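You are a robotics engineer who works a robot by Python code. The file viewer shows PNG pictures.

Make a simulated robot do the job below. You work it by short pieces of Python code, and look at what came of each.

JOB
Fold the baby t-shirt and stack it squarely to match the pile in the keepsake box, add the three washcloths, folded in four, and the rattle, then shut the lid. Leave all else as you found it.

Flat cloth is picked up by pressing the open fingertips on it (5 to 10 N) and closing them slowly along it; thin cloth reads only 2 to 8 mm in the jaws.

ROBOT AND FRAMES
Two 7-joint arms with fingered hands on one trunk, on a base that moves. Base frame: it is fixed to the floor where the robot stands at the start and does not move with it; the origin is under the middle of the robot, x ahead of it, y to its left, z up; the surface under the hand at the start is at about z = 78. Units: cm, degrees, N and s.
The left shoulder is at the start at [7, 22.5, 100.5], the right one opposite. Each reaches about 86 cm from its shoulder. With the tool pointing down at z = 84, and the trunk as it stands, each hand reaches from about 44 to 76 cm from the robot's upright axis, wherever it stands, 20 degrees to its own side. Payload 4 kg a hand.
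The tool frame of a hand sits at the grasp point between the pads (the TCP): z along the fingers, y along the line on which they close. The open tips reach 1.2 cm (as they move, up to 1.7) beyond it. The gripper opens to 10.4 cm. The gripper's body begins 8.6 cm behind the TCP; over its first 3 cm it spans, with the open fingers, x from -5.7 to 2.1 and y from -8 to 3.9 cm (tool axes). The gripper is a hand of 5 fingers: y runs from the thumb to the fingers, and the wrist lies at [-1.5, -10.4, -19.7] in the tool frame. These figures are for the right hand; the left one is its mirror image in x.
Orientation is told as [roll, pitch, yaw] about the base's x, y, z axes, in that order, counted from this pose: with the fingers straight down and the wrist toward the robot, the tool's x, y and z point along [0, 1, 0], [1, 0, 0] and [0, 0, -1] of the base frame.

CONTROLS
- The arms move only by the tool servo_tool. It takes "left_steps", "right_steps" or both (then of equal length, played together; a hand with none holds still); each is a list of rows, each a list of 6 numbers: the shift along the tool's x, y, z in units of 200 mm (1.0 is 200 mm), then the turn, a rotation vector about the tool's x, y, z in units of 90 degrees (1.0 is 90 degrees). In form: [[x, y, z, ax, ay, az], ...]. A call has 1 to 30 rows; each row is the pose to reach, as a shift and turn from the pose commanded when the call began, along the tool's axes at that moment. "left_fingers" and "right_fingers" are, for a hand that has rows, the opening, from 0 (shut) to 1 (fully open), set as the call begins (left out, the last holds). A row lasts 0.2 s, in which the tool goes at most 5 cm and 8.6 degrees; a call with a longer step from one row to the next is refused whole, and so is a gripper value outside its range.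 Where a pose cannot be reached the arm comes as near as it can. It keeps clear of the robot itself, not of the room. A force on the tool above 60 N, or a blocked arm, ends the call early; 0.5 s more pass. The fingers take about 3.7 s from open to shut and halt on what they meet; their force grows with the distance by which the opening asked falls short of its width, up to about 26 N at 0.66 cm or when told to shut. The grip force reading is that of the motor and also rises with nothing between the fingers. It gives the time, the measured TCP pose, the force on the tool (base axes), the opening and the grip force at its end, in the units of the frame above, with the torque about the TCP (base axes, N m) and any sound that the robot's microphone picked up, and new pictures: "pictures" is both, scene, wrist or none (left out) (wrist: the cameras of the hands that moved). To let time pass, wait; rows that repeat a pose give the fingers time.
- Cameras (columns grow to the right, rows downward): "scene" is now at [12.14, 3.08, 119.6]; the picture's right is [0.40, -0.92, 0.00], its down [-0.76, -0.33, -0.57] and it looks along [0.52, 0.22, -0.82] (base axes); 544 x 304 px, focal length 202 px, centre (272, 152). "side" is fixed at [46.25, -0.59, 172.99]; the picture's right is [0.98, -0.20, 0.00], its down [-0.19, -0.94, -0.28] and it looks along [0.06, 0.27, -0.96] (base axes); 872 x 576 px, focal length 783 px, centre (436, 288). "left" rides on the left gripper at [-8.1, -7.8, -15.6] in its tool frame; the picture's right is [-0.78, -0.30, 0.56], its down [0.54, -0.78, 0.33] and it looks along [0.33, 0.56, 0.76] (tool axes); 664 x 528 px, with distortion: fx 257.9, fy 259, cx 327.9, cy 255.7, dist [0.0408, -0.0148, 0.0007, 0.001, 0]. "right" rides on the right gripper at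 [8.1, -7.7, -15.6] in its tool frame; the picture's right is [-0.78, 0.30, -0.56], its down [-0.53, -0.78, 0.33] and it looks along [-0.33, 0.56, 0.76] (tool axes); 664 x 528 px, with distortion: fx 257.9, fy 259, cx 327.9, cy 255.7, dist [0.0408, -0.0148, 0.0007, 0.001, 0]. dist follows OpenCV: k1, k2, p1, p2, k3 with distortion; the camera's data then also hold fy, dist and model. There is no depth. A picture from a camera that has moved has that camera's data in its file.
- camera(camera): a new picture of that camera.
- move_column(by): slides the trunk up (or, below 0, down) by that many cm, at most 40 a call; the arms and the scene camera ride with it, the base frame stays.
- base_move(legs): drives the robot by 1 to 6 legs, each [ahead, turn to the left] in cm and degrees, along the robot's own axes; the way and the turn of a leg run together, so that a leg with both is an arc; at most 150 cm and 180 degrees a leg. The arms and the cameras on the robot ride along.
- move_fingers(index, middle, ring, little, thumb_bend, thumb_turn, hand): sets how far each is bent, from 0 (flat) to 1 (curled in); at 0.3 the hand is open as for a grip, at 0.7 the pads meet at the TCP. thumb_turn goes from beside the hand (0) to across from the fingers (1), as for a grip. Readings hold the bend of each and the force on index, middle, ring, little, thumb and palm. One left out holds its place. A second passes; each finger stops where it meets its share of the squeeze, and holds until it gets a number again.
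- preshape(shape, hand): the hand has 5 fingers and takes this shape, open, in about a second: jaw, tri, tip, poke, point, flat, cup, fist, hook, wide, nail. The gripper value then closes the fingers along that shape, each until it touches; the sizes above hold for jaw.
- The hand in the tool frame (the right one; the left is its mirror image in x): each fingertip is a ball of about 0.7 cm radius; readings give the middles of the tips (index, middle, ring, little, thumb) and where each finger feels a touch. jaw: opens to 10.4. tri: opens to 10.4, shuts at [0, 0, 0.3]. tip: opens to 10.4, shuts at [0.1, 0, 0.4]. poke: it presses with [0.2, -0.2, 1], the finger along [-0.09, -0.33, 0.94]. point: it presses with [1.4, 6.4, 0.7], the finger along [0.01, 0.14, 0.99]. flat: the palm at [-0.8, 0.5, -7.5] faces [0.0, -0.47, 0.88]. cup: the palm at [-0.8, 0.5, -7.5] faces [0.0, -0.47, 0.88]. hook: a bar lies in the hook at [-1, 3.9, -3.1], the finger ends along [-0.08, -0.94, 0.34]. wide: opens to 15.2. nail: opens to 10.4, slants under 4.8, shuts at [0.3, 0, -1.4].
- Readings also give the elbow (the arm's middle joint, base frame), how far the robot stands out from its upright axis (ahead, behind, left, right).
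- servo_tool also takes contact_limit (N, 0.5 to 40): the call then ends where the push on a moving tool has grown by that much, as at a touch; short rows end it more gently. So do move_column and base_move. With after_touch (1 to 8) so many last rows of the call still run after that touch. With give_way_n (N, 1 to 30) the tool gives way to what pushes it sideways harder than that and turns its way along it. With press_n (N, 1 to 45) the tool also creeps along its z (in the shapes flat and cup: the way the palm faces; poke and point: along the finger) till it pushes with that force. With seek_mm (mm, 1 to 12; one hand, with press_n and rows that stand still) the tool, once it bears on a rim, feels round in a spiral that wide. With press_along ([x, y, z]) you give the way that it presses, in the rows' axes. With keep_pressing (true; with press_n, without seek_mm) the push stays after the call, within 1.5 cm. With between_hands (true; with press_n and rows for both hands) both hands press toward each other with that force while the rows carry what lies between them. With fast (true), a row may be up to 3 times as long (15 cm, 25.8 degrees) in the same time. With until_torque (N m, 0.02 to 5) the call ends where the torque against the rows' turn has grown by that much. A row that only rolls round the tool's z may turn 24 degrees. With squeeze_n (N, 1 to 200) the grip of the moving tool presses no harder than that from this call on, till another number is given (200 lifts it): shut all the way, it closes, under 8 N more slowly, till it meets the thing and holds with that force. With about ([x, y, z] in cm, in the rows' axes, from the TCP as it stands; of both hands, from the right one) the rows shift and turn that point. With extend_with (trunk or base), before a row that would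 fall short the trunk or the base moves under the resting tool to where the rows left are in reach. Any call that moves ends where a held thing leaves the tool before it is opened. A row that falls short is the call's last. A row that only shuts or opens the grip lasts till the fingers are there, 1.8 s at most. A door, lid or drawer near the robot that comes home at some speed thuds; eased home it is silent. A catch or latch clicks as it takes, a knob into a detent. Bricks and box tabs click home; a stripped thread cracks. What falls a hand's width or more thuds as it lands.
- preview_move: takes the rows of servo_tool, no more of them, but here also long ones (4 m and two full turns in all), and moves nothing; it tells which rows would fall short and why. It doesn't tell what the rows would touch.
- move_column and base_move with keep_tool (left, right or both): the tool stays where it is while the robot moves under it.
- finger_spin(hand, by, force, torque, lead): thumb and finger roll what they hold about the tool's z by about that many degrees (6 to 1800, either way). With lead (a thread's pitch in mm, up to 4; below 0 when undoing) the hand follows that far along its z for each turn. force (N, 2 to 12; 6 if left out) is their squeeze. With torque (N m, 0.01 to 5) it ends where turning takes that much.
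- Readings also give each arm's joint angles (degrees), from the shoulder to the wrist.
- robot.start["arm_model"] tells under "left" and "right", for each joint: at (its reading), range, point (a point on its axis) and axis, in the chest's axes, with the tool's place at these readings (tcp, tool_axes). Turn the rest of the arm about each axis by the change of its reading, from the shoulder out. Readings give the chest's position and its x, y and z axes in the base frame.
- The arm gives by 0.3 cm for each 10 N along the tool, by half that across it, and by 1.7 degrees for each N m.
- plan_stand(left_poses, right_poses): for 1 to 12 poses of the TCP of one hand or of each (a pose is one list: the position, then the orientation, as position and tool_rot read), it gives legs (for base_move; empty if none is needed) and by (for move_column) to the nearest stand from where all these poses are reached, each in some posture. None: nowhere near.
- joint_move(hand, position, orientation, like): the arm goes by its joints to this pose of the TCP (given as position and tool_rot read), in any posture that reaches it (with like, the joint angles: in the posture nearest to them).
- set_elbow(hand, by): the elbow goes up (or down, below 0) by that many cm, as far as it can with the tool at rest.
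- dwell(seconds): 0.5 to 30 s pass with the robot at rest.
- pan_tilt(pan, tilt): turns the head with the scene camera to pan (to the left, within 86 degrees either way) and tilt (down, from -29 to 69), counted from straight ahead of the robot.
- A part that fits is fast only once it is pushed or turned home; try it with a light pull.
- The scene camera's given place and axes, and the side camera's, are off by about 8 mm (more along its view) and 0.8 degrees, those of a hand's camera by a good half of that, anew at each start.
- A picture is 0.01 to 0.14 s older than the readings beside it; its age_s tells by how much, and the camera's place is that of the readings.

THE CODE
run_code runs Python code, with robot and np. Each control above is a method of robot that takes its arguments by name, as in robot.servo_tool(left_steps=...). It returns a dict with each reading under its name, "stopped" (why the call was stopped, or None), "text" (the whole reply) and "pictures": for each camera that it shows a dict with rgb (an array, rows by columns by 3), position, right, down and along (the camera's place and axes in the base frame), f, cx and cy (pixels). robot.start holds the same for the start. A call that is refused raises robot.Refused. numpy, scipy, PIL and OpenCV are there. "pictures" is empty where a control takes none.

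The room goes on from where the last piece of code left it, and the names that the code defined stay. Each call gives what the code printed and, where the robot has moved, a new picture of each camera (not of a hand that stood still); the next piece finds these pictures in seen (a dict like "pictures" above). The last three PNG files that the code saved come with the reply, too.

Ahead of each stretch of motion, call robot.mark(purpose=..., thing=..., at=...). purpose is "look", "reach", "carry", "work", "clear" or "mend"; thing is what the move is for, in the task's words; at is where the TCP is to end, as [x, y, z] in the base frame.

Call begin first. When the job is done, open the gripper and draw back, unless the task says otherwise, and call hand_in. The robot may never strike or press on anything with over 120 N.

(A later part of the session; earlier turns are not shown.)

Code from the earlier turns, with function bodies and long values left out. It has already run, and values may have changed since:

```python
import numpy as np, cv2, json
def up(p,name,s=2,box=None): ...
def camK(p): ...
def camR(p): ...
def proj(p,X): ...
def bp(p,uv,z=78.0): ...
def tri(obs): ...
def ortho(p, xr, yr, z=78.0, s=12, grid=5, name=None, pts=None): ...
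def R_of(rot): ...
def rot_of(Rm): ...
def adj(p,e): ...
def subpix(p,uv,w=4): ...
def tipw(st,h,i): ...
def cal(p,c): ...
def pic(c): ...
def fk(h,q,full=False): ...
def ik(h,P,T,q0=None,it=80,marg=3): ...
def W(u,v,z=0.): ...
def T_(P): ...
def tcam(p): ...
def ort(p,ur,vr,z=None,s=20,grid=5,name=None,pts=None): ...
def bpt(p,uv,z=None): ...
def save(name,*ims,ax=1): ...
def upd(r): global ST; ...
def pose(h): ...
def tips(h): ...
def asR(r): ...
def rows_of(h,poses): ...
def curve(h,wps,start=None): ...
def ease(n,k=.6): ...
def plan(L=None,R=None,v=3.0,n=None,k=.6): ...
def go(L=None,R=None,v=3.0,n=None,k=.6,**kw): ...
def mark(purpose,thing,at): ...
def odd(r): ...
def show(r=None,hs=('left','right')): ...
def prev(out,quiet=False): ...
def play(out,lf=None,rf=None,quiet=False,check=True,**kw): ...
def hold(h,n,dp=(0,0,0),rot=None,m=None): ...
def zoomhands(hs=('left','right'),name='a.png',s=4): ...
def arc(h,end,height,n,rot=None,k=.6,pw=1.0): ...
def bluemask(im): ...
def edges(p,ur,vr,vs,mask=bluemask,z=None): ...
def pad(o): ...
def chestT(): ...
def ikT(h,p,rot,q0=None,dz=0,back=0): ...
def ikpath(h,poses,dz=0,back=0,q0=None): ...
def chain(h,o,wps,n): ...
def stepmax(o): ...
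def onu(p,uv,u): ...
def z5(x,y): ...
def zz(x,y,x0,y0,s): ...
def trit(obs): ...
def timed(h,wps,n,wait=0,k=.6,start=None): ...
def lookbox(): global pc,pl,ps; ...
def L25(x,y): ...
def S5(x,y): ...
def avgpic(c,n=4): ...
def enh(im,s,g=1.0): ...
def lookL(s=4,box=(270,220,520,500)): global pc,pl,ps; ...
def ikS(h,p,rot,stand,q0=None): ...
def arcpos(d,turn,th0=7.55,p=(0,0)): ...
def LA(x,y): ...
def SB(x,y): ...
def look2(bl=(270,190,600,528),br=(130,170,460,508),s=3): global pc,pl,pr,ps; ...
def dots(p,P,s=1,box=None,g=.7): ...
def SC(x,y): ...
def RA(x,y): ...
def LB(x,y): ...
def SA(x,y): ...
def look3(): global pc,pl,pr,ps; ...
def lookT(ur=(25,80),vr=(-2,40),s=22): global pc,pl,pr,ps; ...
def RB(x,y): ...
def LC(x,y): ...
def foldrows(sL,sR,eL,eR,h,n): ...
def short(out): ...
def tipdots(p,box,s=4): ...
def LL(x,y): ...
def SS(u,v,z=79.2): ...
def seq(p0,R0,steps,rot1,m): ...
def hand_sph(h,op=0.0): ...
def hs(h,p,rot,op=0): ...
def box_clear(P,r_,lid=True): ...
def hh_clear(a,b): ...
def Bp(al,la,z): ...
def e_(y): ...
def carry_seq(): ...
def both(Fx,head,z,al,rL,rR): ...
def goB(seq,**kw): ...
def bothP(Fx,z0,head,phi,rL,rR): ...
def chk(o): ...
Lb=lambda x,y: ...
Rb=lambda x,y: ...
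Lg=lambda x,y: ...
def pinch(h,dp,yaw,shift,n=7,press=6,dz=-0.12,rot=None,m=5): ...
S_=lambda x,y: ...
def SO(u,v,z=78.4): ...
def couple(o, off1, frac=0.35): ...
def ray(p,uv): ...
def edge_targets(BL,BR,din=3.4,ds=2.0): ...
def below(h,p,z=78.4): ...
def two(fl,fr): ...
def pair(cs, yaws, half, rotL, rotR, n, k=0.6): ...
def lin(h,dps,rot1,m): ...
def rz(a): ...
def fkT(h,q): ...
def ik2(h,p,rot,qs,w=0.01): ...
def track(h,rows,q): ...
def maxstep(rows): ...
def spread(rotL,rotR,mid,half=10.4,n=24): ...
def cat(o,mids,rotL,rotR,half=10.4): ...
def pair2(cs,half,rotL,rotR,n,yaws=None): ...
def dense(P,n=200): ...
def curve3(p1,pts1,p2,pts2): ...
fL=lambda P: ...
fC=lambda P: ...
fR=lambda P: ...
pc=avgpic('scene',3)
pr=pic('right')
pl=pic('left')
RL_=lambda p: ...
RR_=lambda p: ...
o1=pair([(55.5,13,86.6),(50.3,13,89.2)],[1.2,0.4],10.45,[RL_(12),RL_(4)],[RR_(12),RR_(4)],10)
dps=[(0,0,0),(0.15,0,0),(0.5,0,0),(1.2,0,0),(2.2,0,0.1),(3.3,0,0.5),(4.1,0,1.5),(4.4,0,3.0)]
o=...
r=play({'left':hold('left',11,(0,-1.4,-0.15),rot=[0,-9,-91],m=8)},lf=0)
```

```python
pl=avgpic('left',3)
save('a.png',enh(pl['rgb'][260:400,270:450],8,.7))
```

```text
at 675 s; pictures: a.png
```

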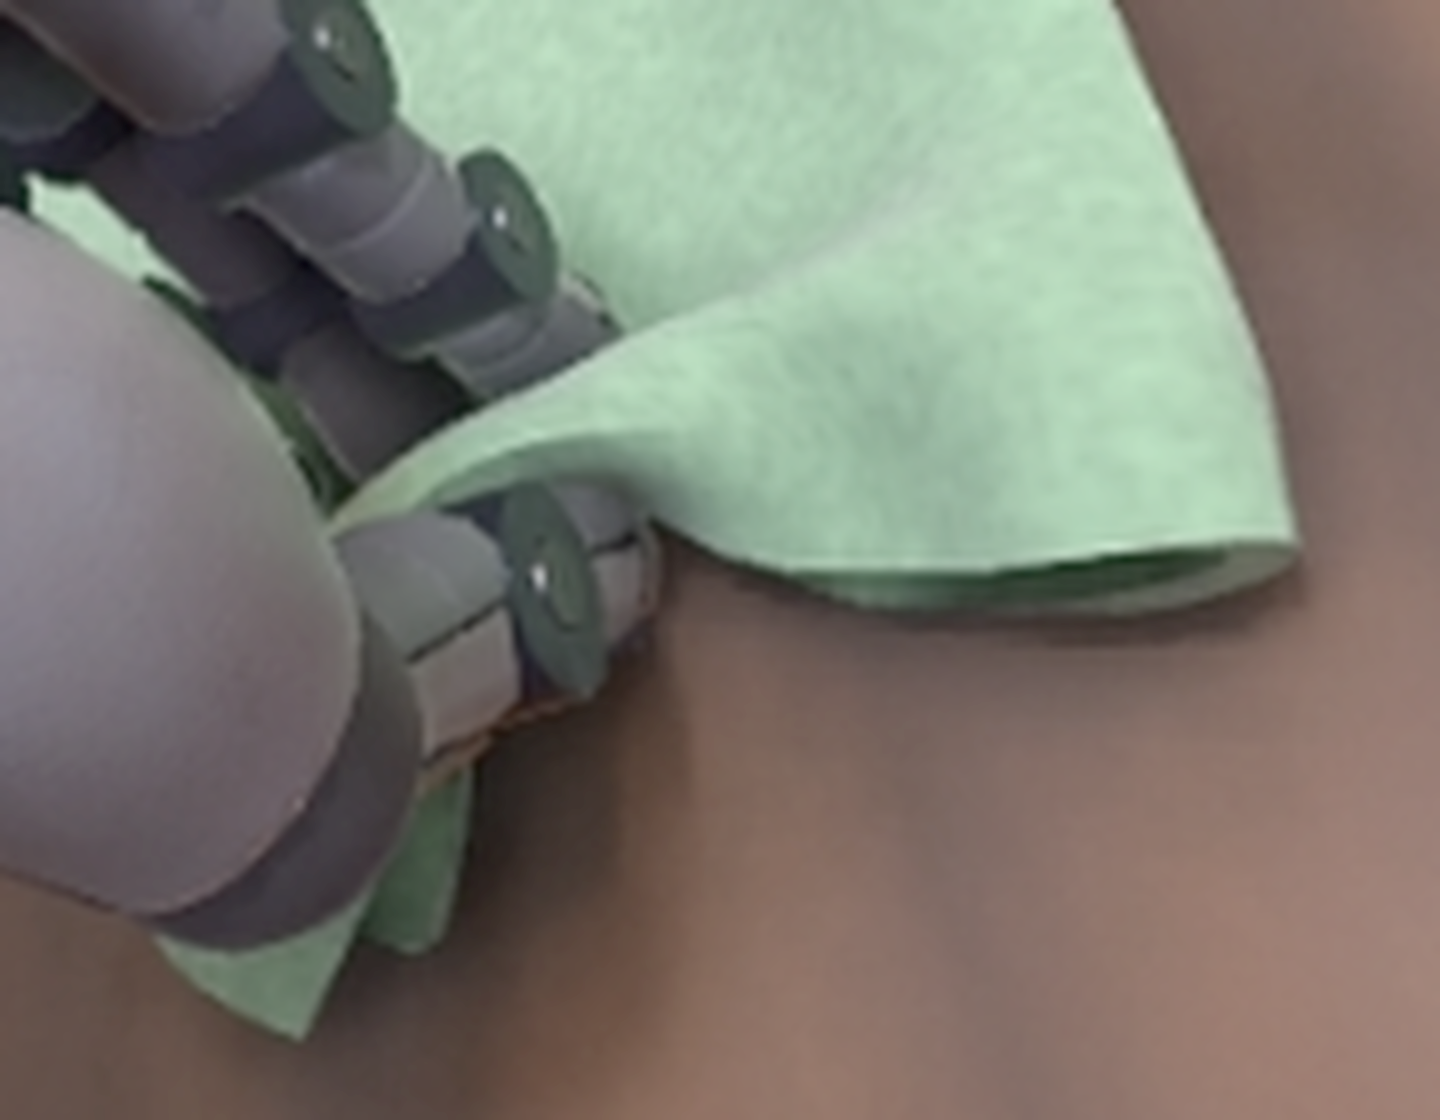

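```python
o={'left':timed('left',[((59.1,21.6,83.2),[0,-5,-90]),((59.2,18.8,86.6),[0,4,-89]),((59.3,15.0,88),[0,14,-89])],10)}
print(maxstep(o['left']),short(o))
mark('work','green washcloth',(59.3,15,88))
r=play(o)
lookT((42,72),(-3,31),32)
save('b.png',enh(pl['rgb'][150:500,200:550],3,.7),enh(pc['rgb'][110:200,170:290],9,.7))
save('c.png',enh(pr['rgb'][0:280,0:280],4,.7))
```

```text
(np.float64(3.3515178454486763), np.float64(1.736062048569673)) OK
t 677.8 stopped: None {'stops so far': 1}
  left [59.24 14.98 87.46] [ -0.2   14.1  -89.05] F [ 3.13  3.04 -1.5 ] w 0.0 gf 26.0 [0.0, 0.0, 0.0, 0.0, 0.1, 0.0]
at 678 s; pictures: scene, left, side, a.png, c.png
```

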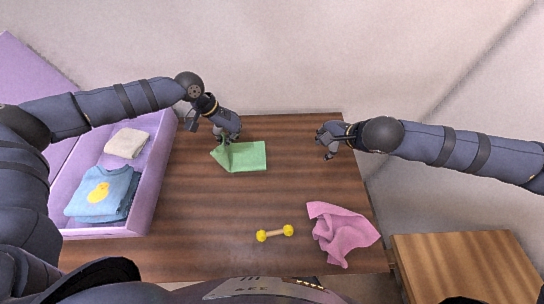

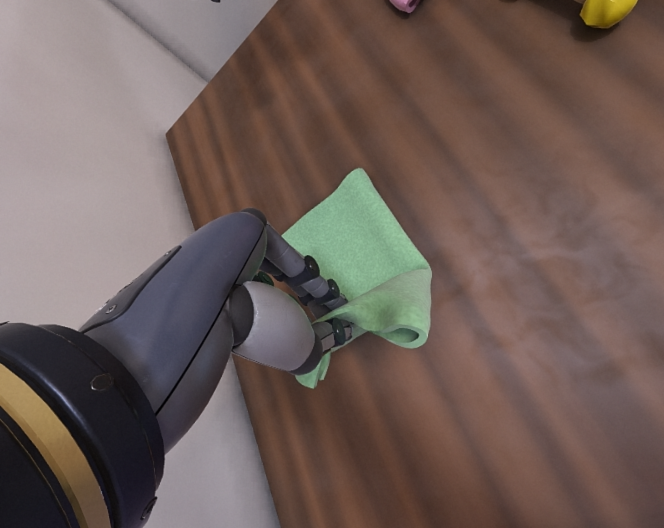

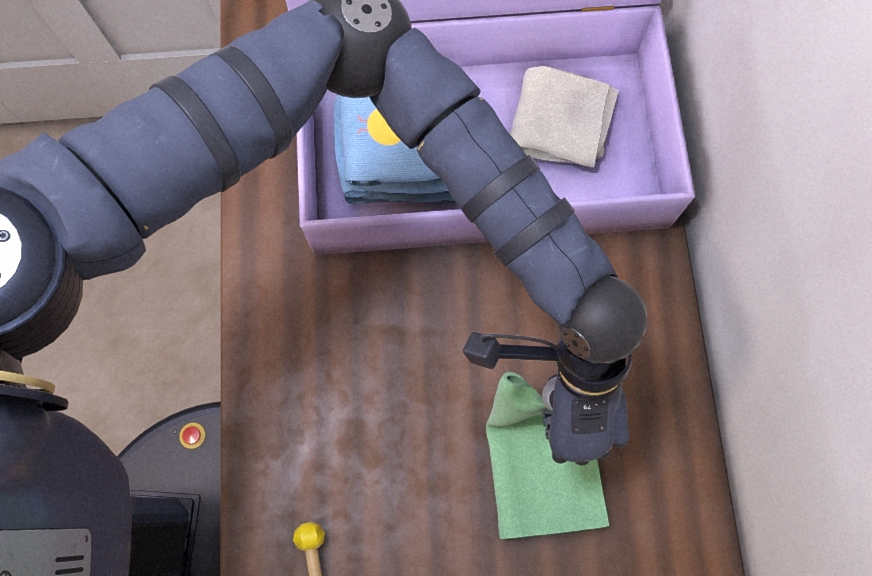

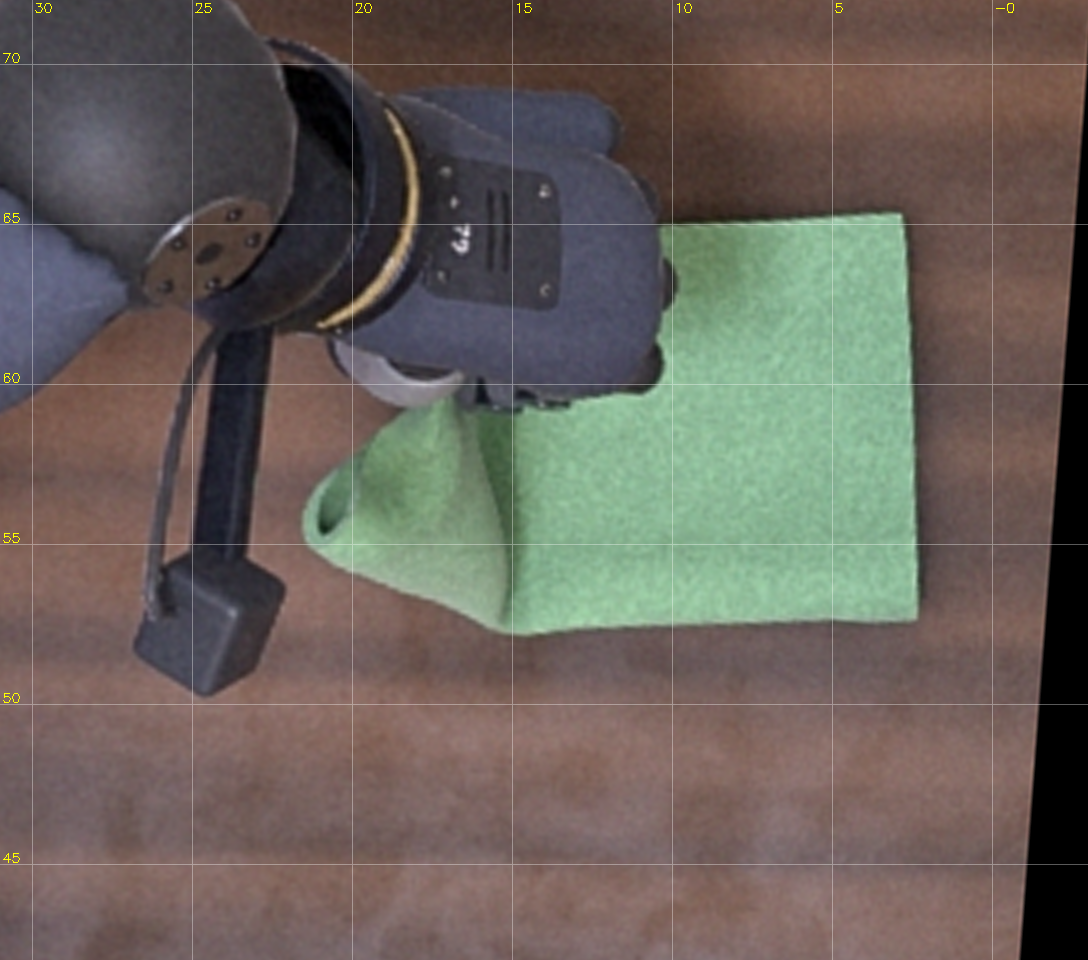

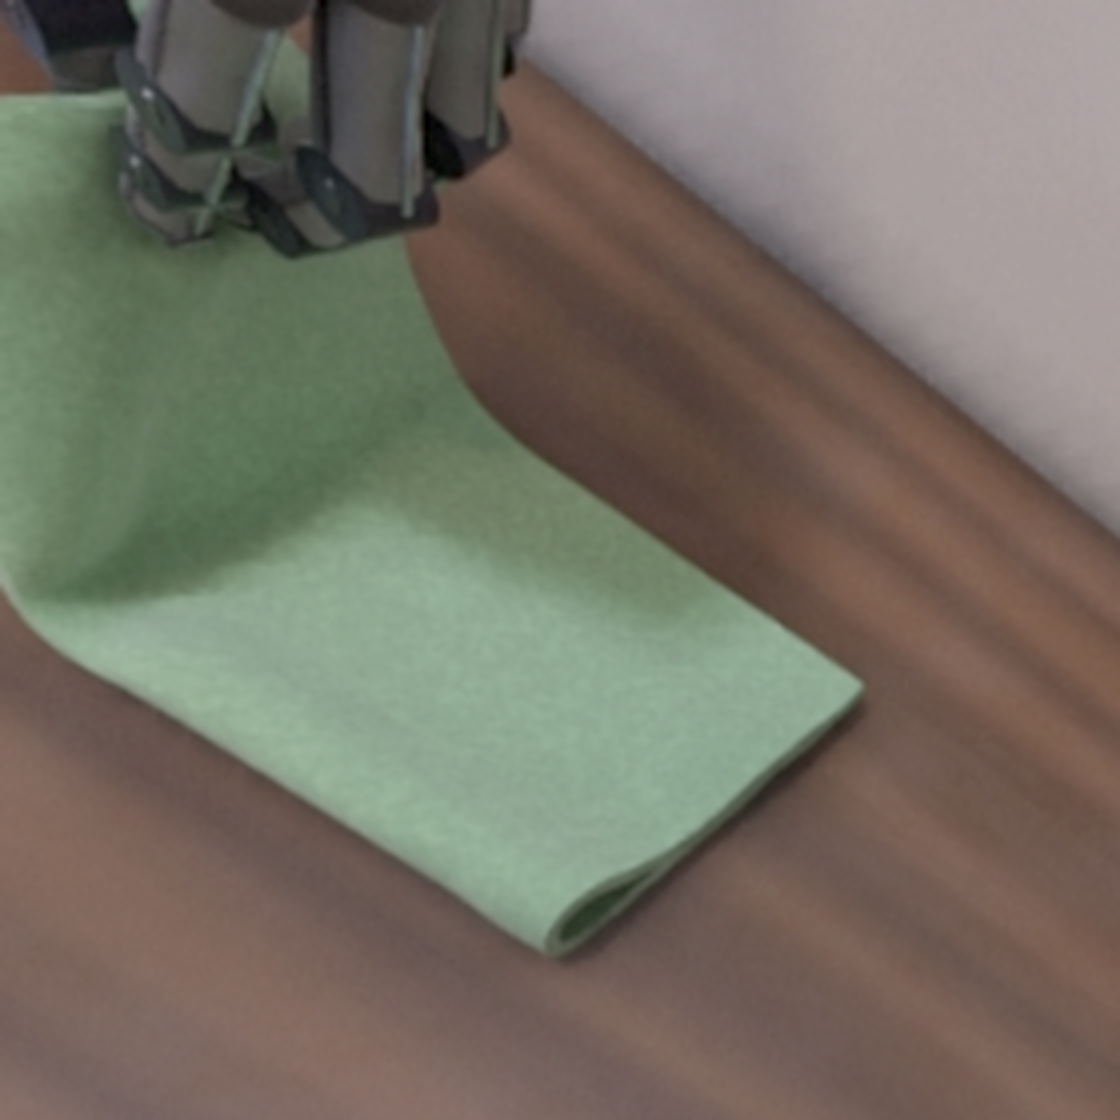

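```python
o={'left':timed('left',[((59.4,11.8,85.9),[0,26,-89]),((59.5,9.3,83.8),[0,36,-89]),((59.5,7.6,82),[0,42,-89])],8)}
print(maxstep(o['left']),short(o));chk({'left':o['left'],'right':hold('right',8)})
mark('work','green washcloth',(59.5,7.6,82))
r=play(o)
lookT((42,72),(-3,31),32)
save('b.png',enh(pl['rgb'][150:500,200:550],3,.7),enh(pc['rgb'][110:200,190:310],9,.7))
```

```text
(np.float64(4.468598100331875), np.float64(1.4368759362334227)) OK
hh 12.5 box [np.float64(14.4), np.float64(23.0)]
t 679.8 stopped: None {'stops so far': 1}
  left [59.48  7.59 81.95] [  0.    42.   -88.85] F [3.09 3.33 1.2 ] w 0.0 gf 26.2 [0.1, 0.1, 0.0, 0.0, 0.0, 0.0]
at 680 s; pictures: scene, left, side, a.png
```

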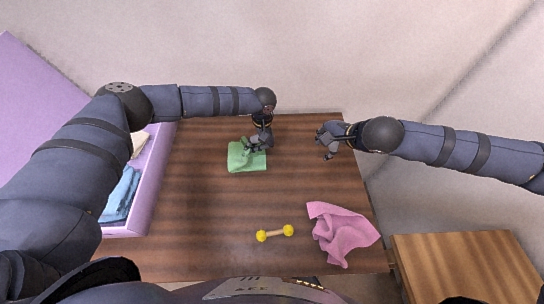

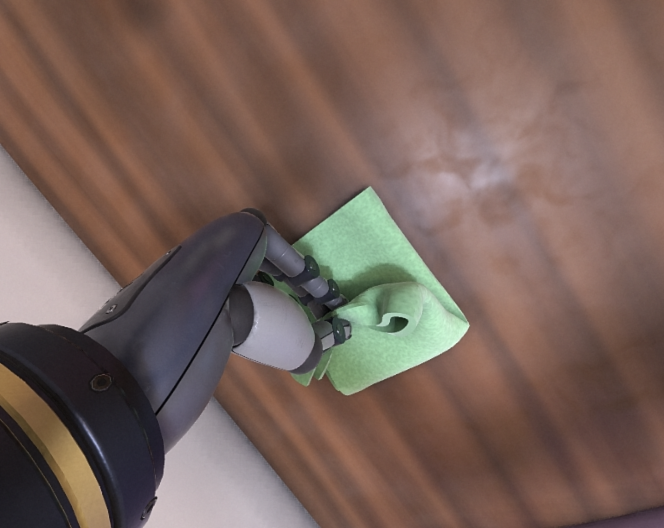

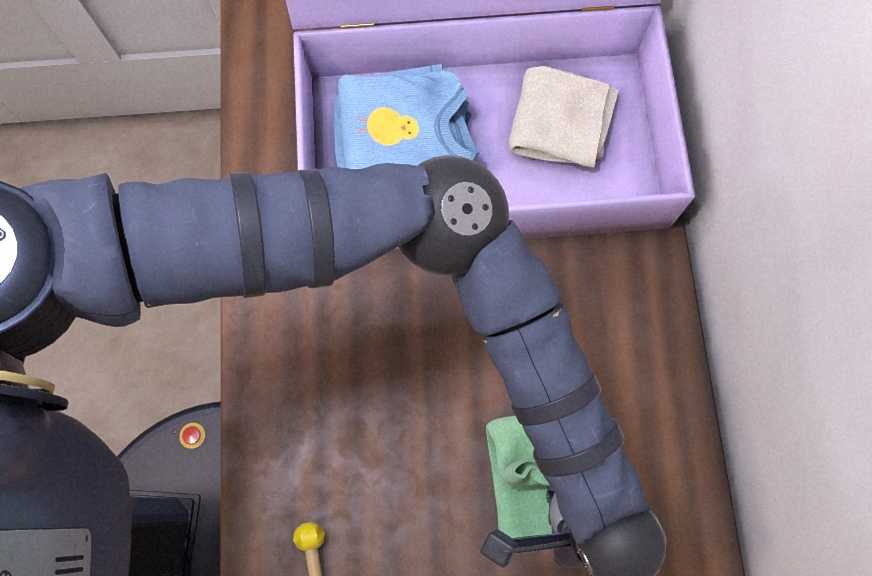

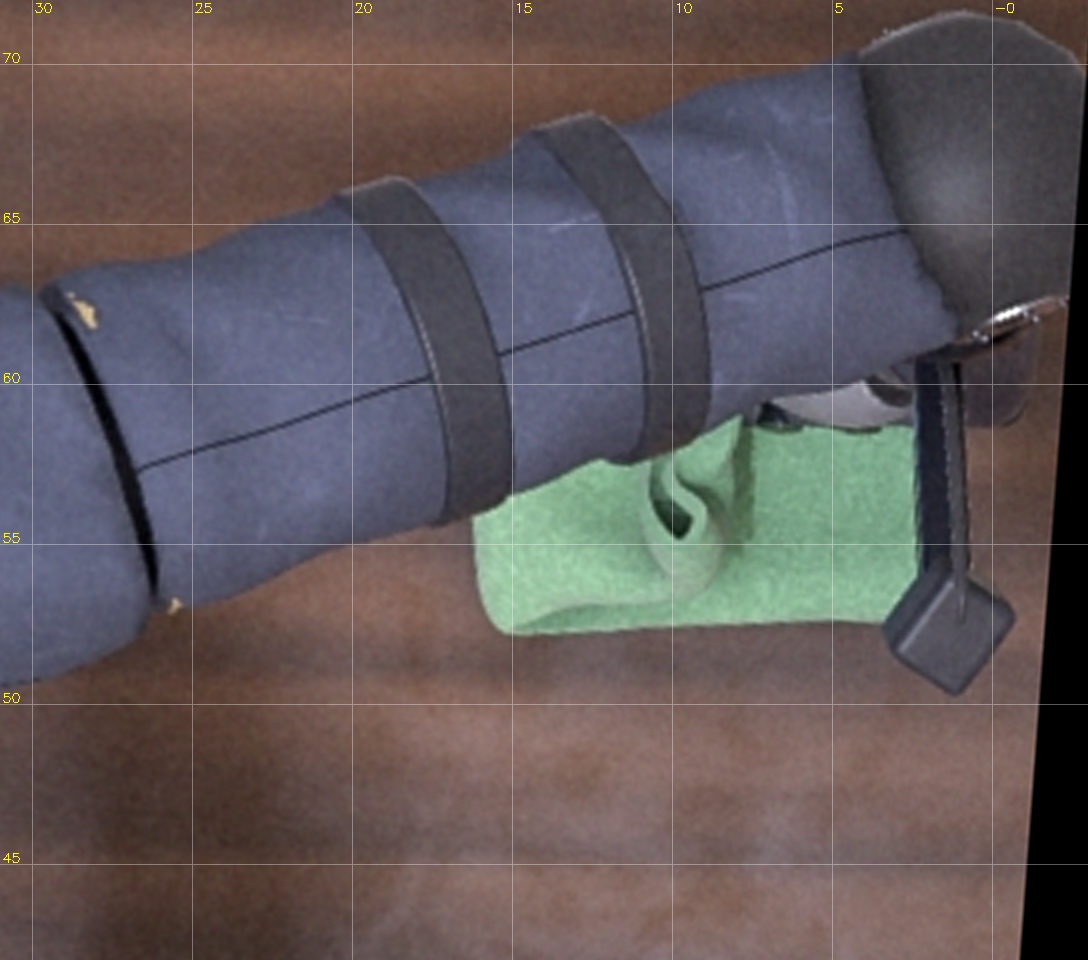

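```python
o={'left':timed('left',[((59.5,5.6,82),[0,44,-89])],3)}
mark('work','green washcloth',(59.5,5.6,82))
r=play(o)
lookT((42,72),(-3,31),32);pc=avgpic('scene',3)
save('c.png',enh(pl['rgb'][150:450,230:530],3,.7),enh(pc['rgb'][110:190,210:290],12,.7))
print([np.round(bpt(pl,uv,79.0),1) for uv in [(469,325),(345,395)]])
```

```text
t 681.0 stopped: None {'stops so far': 1}
  left [59.44  5.63 82.05] [ -0.3   43.9  -89.35] F [ 4.13  6.1  -0.4 ] w 0.0 gf 26.0 [0.0, 0.0, 0.0, 0.1, 0.0, 0.0]
[array([52.5, 14. , 79. ]), array([65.4, 15.3, 79. ])]
at 681 s; pictures: scene, left, side, a.png, c.png
```

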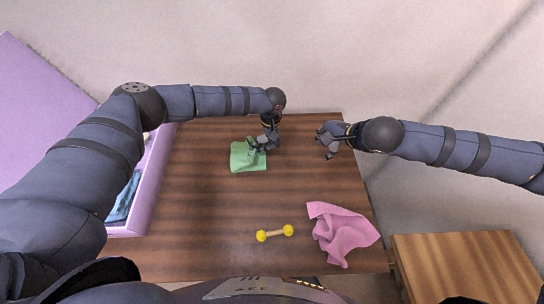

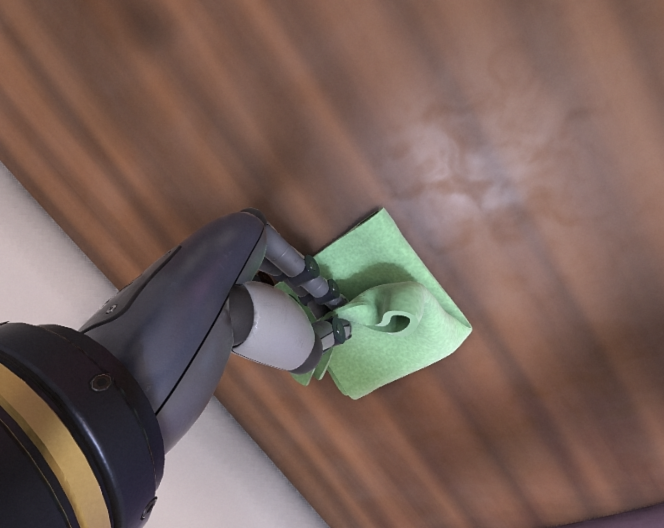

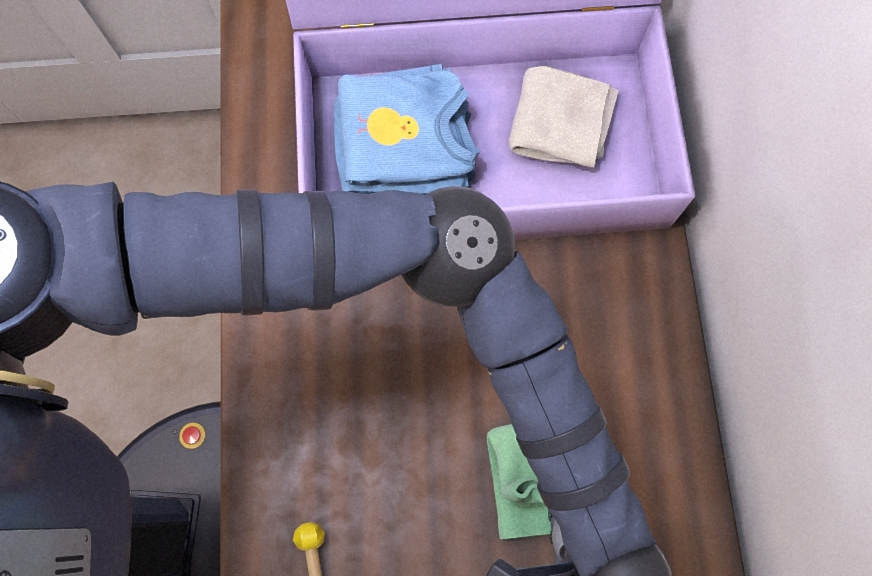

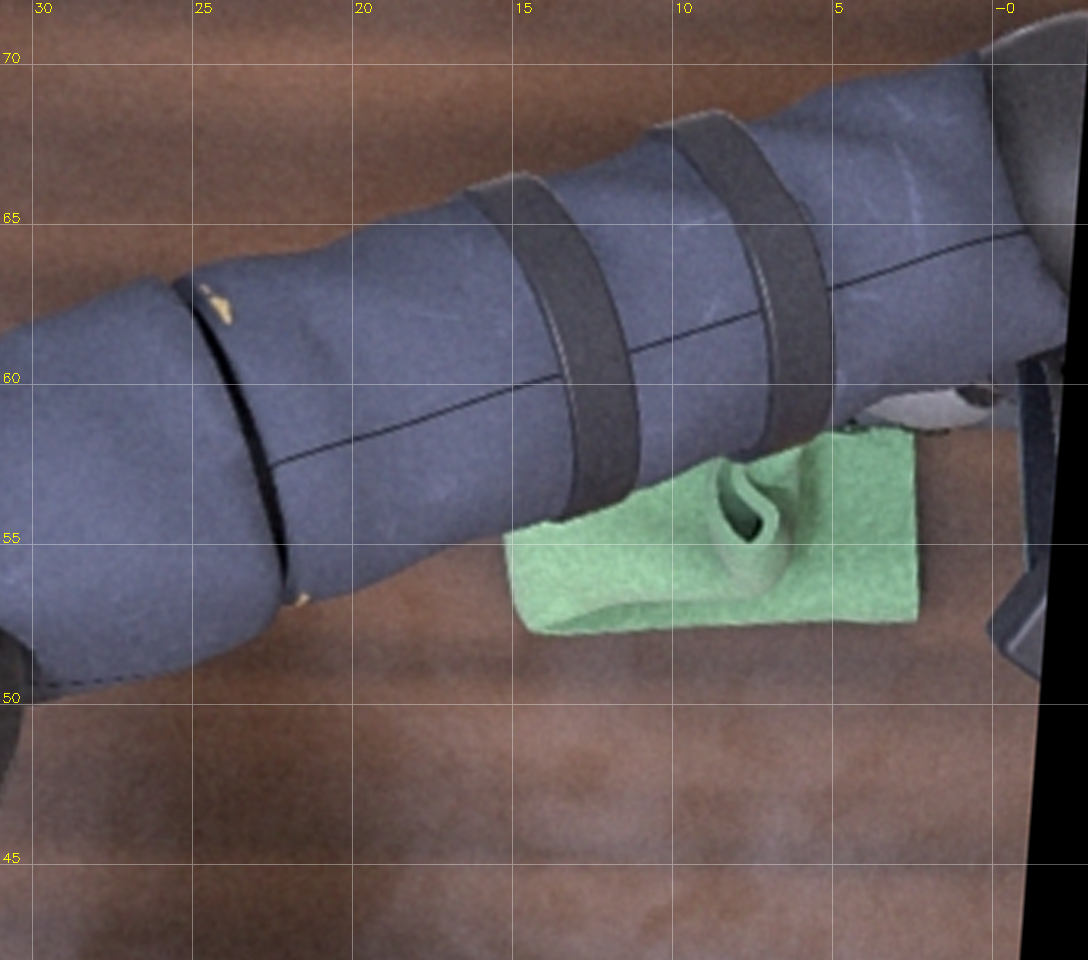

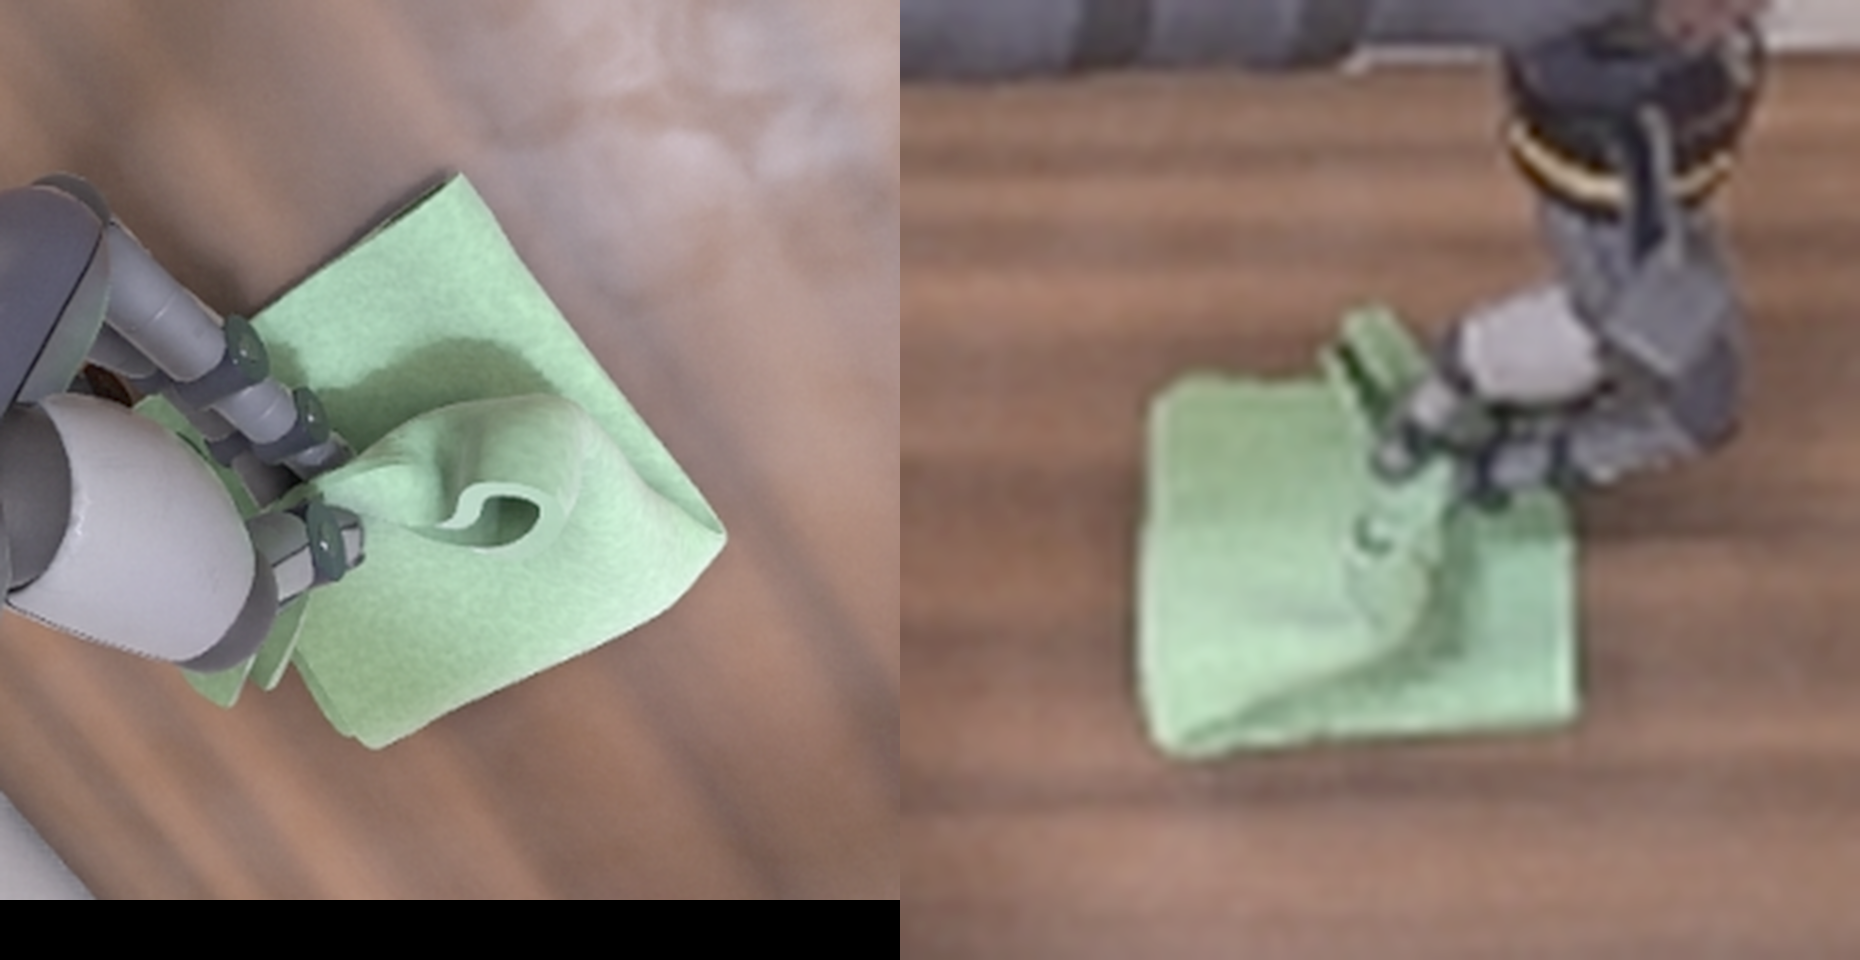

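```python
dps=[(0,0,0),(0,-0.1,0),(0,-0.4,-0.1),(0,-1.0,-0.25),(0,-1.9,-0.45),(0,-3.0,-0.65),(0,-4.2,-0.8),(0,-5.4,-0.9),(0,-6.4,-0.6),(0,-7.0,0.6),(0,-7.1,2.5),(0,-6.8,4.5)]
o={'left':lin('left',dps,[0,6,-89],9)}
print(maxstep(o['left']),short(o));chk({'left':o['left'],'right':hold('right',len(dps))})
mark('clear','green washcloth',(59.5,-1.2,86.5))
r=play(o,lf=0.2)
lookT((42,72),(-3,31),32);pc=avgpic('scene',3)
save('c.png',enh(pl['rgb'][228:528,260:560],3,.7),enh(pc['rgb'][110:190,210:290],12,.7))
save('b.png',enh(pr['rgb'][0:280,0:280],4,.7))
```

```text
(np.float64(4.211278910064597), np.float64(2.0223748416156684)) OK
hh 7.8 box [np.float64(14.4), np.float64(23.0)]
t 683.9 stopped: None {'stops so far': 1}
  left [59.39 -1.2  86.54] [ -0.     6.1  -89.25] F [2.32 1.52 0.3 ] w 2.11 gf 0.0 [0.1, 0.0, 0.1, 0.0, 0.0, 0.0]
at 684 s; pictures: scene, left, side, a.png, c.png, b.png
```

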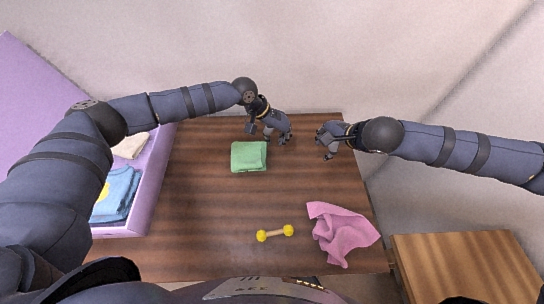

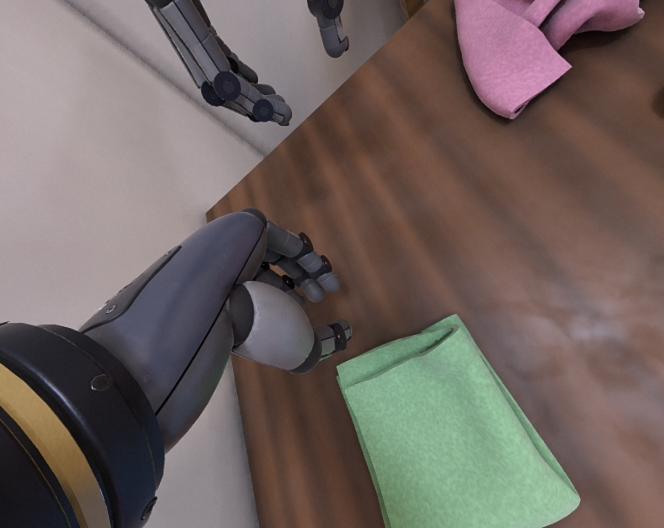

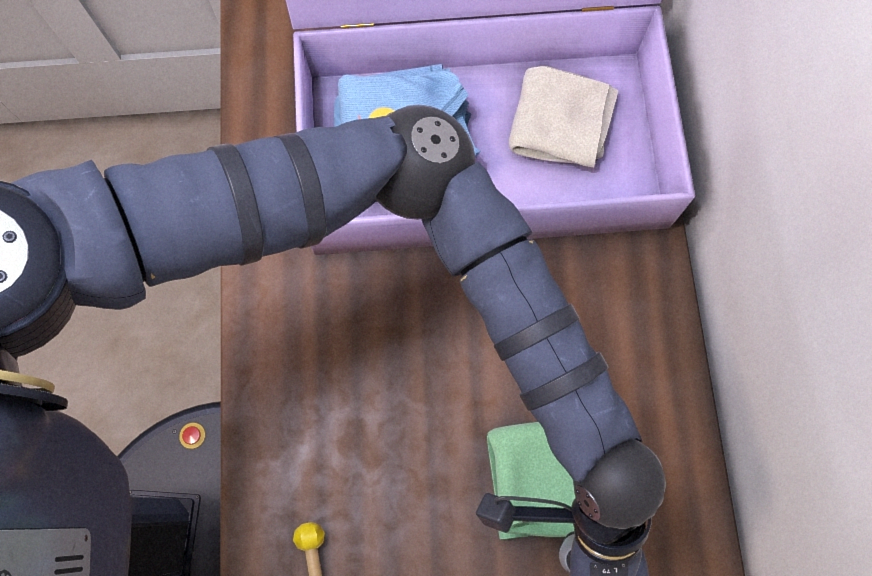

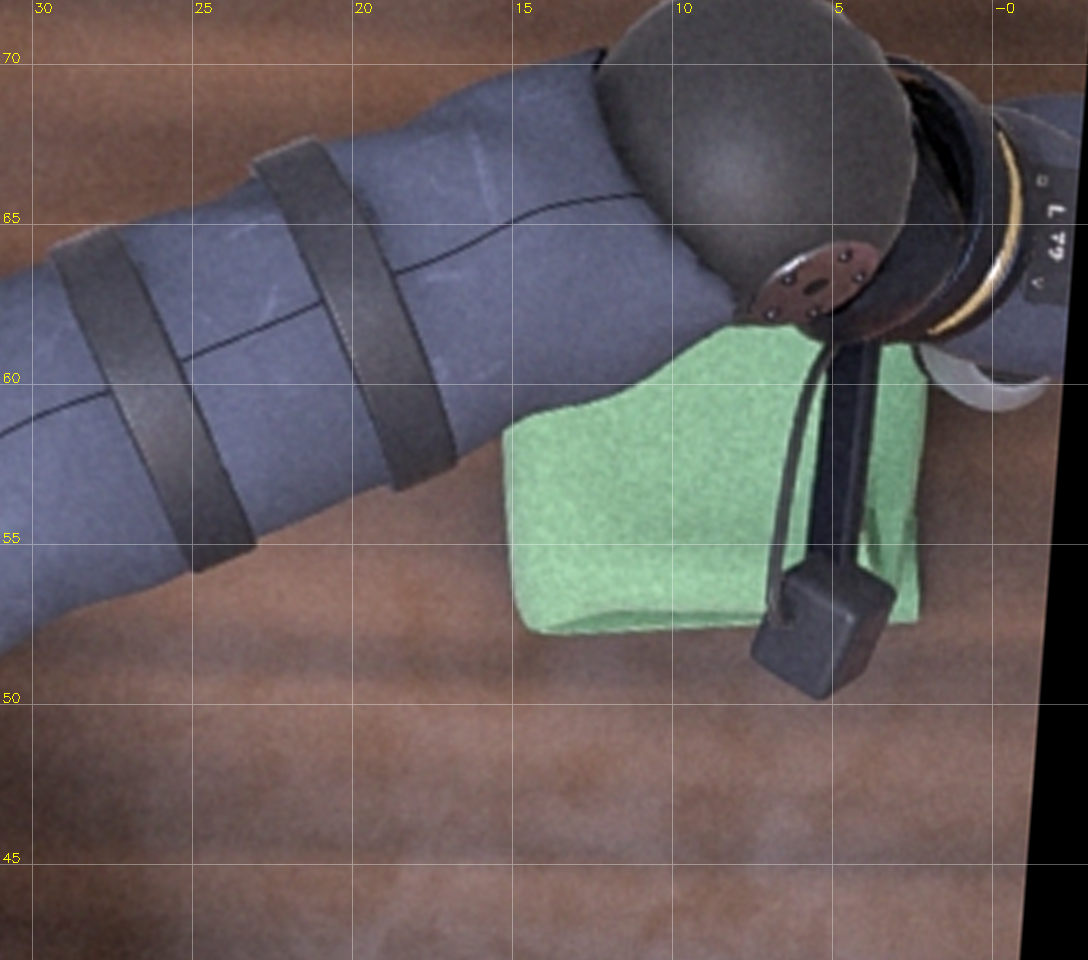

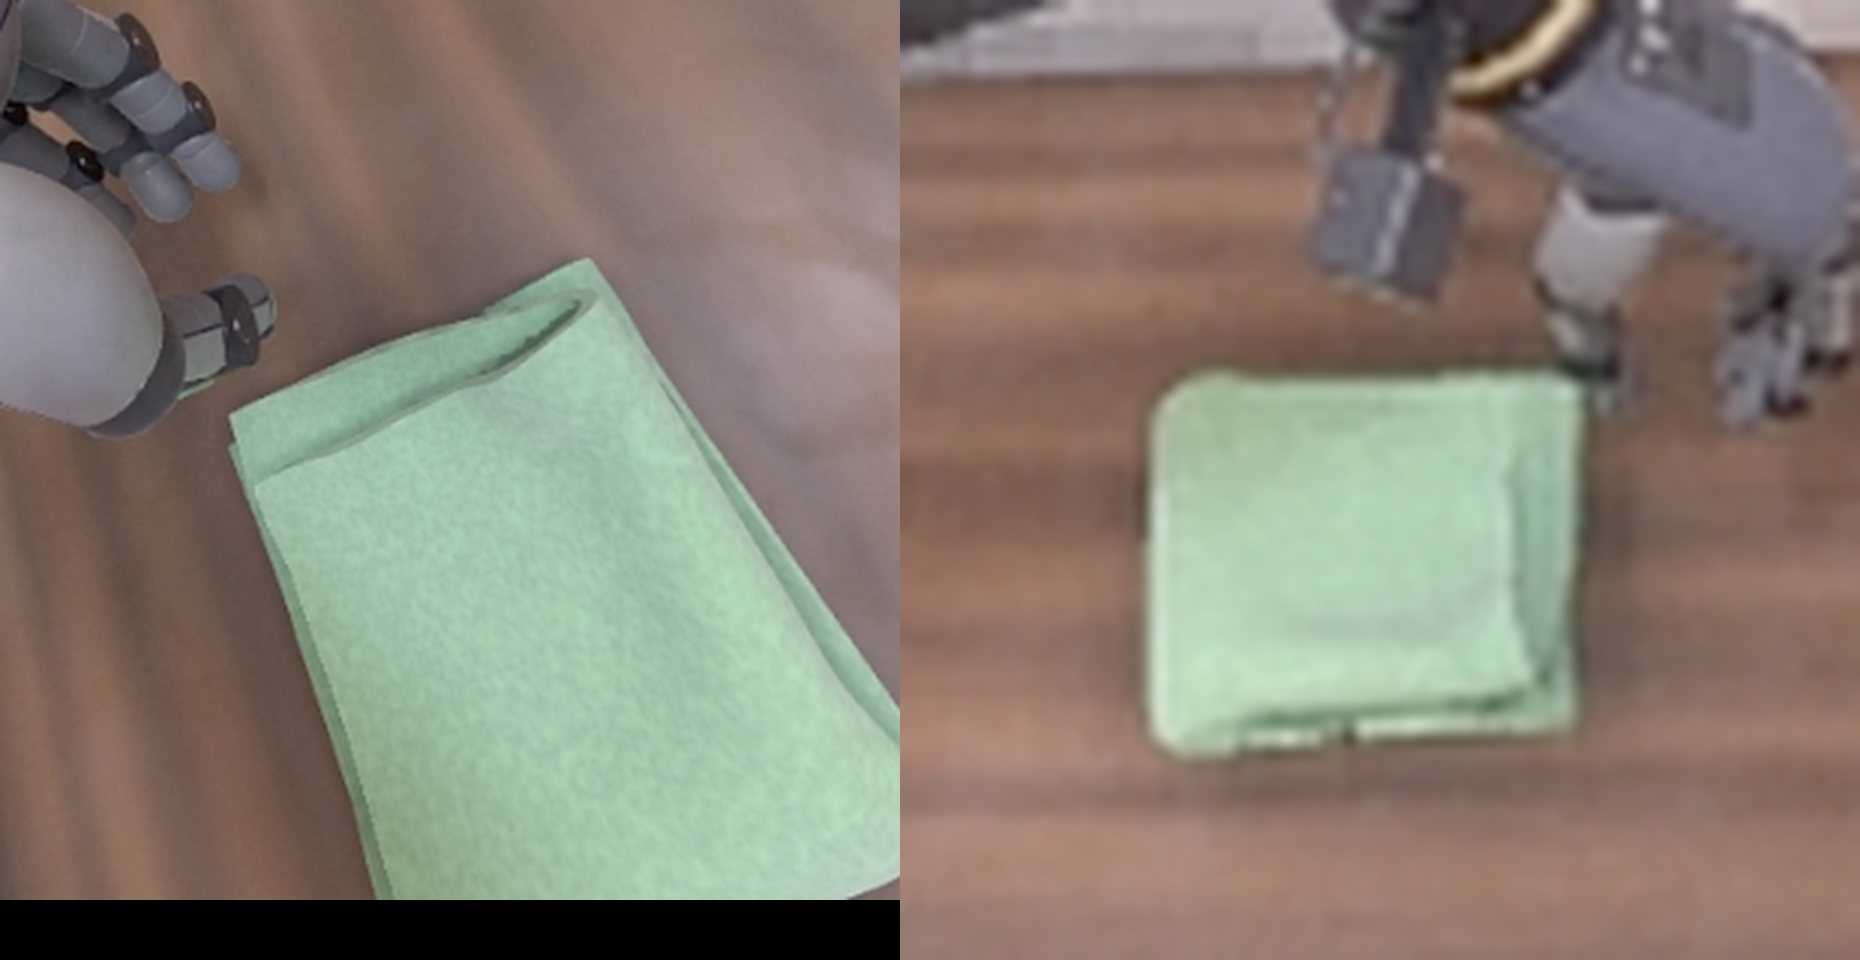

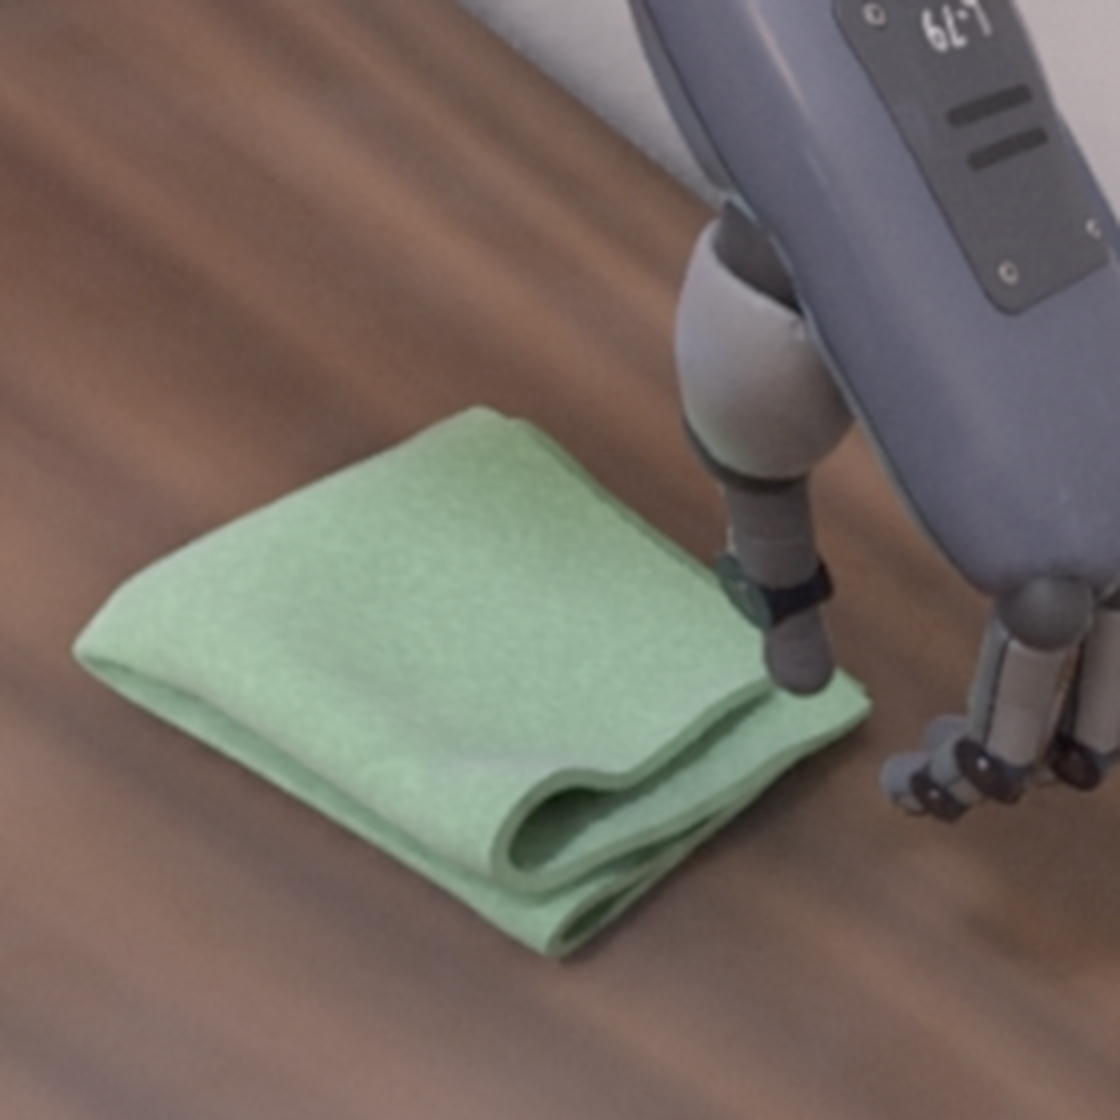

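```python
mark('reach','green washcloth',(58.6,4.6,79.8))
r=play({'left':timed('left',[((58.8,3.6,84.5),[0,7,-90]),((58.6,4.6,81.0),[0,7,-90])],8)},lf=0.51,quiet=True)
r=play({'left':hold('left',8)},press_n=9)
print(np.round(tips('left'),1))
pr=pic('right');pl=pic('left')
save('b.png',enh(pr['rgb'][0:280,0:280],4,.7),enh(pl['rgb'][200:528,250:560],3,.7))
```

```text
t 687.9 stopped: None {'stops so far': 1}
  left [58.68  4.67 79.52] [ -0.1    6.9  -89.65] F [0.82 1.42 9.3 ] w 5.27 gf 0.0 [2.8, 0.0, 0.0, 0.0, 0.1, 0.0]
[[58.1  1.4 78.7]
 [59.8  1.5 78.7]
 [61.6  1.3 79. ]
 [62.9  0.9 80.3]
 [58.6  8.2 79.7]]
at 688 s; pictures: scene, left, side
```

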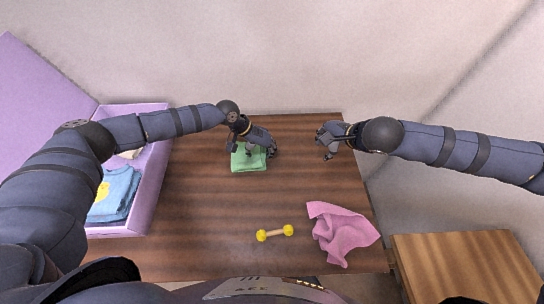

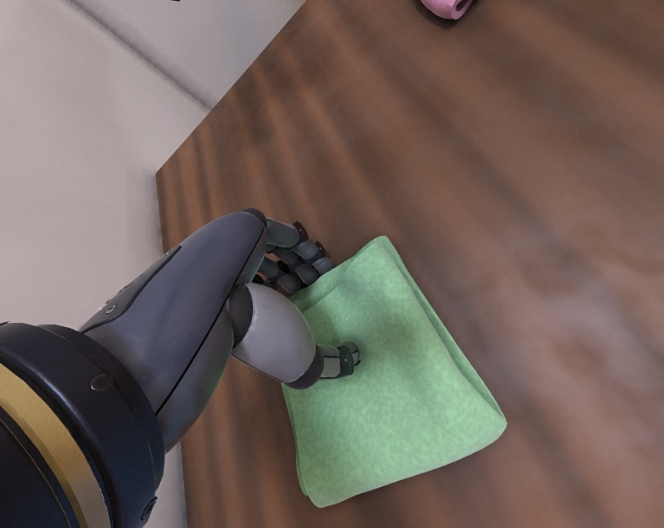

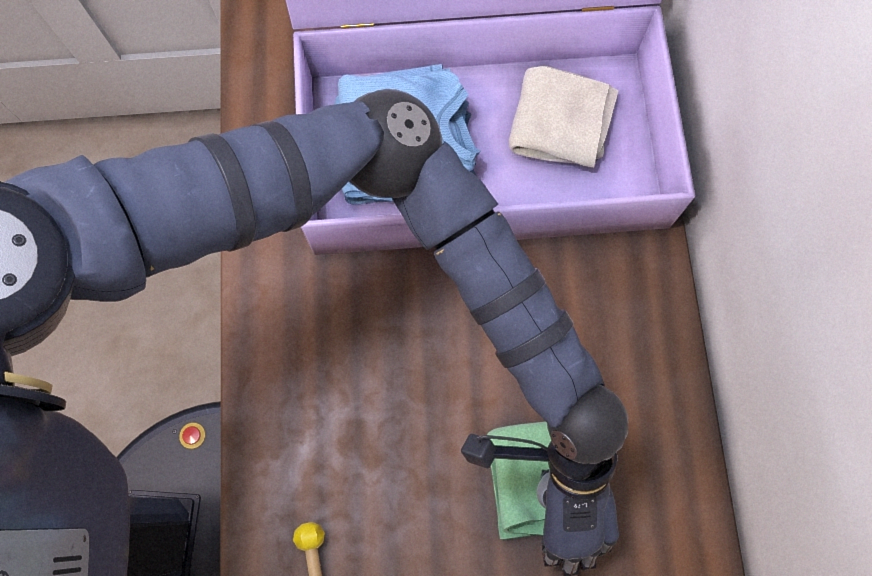

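```python
r=play({'left':hold('left',12,(0,1.3,-0.1),rot=[0,16,-90],m=8)},lf=0)
pr=pic('right');pl=pic('left')
save('a.png',enh(pr['rgb'][0:280,0:280],4,.7),enh(pl['rgb'][200:528,250:560],3,.7))
```

```text
t 690.8 stopped: None {'stops so far': 1}
  left [58.69  5.93 79.36] [  0.4   16.2  -90.05] F [ 2.03 -0.84  7.2 ] w 0.58 gf 0.0 [0.8, 0.0, 0.0, 0.0, 0.1, 0.0]
at 691 s; pictures: scene, left, side
```

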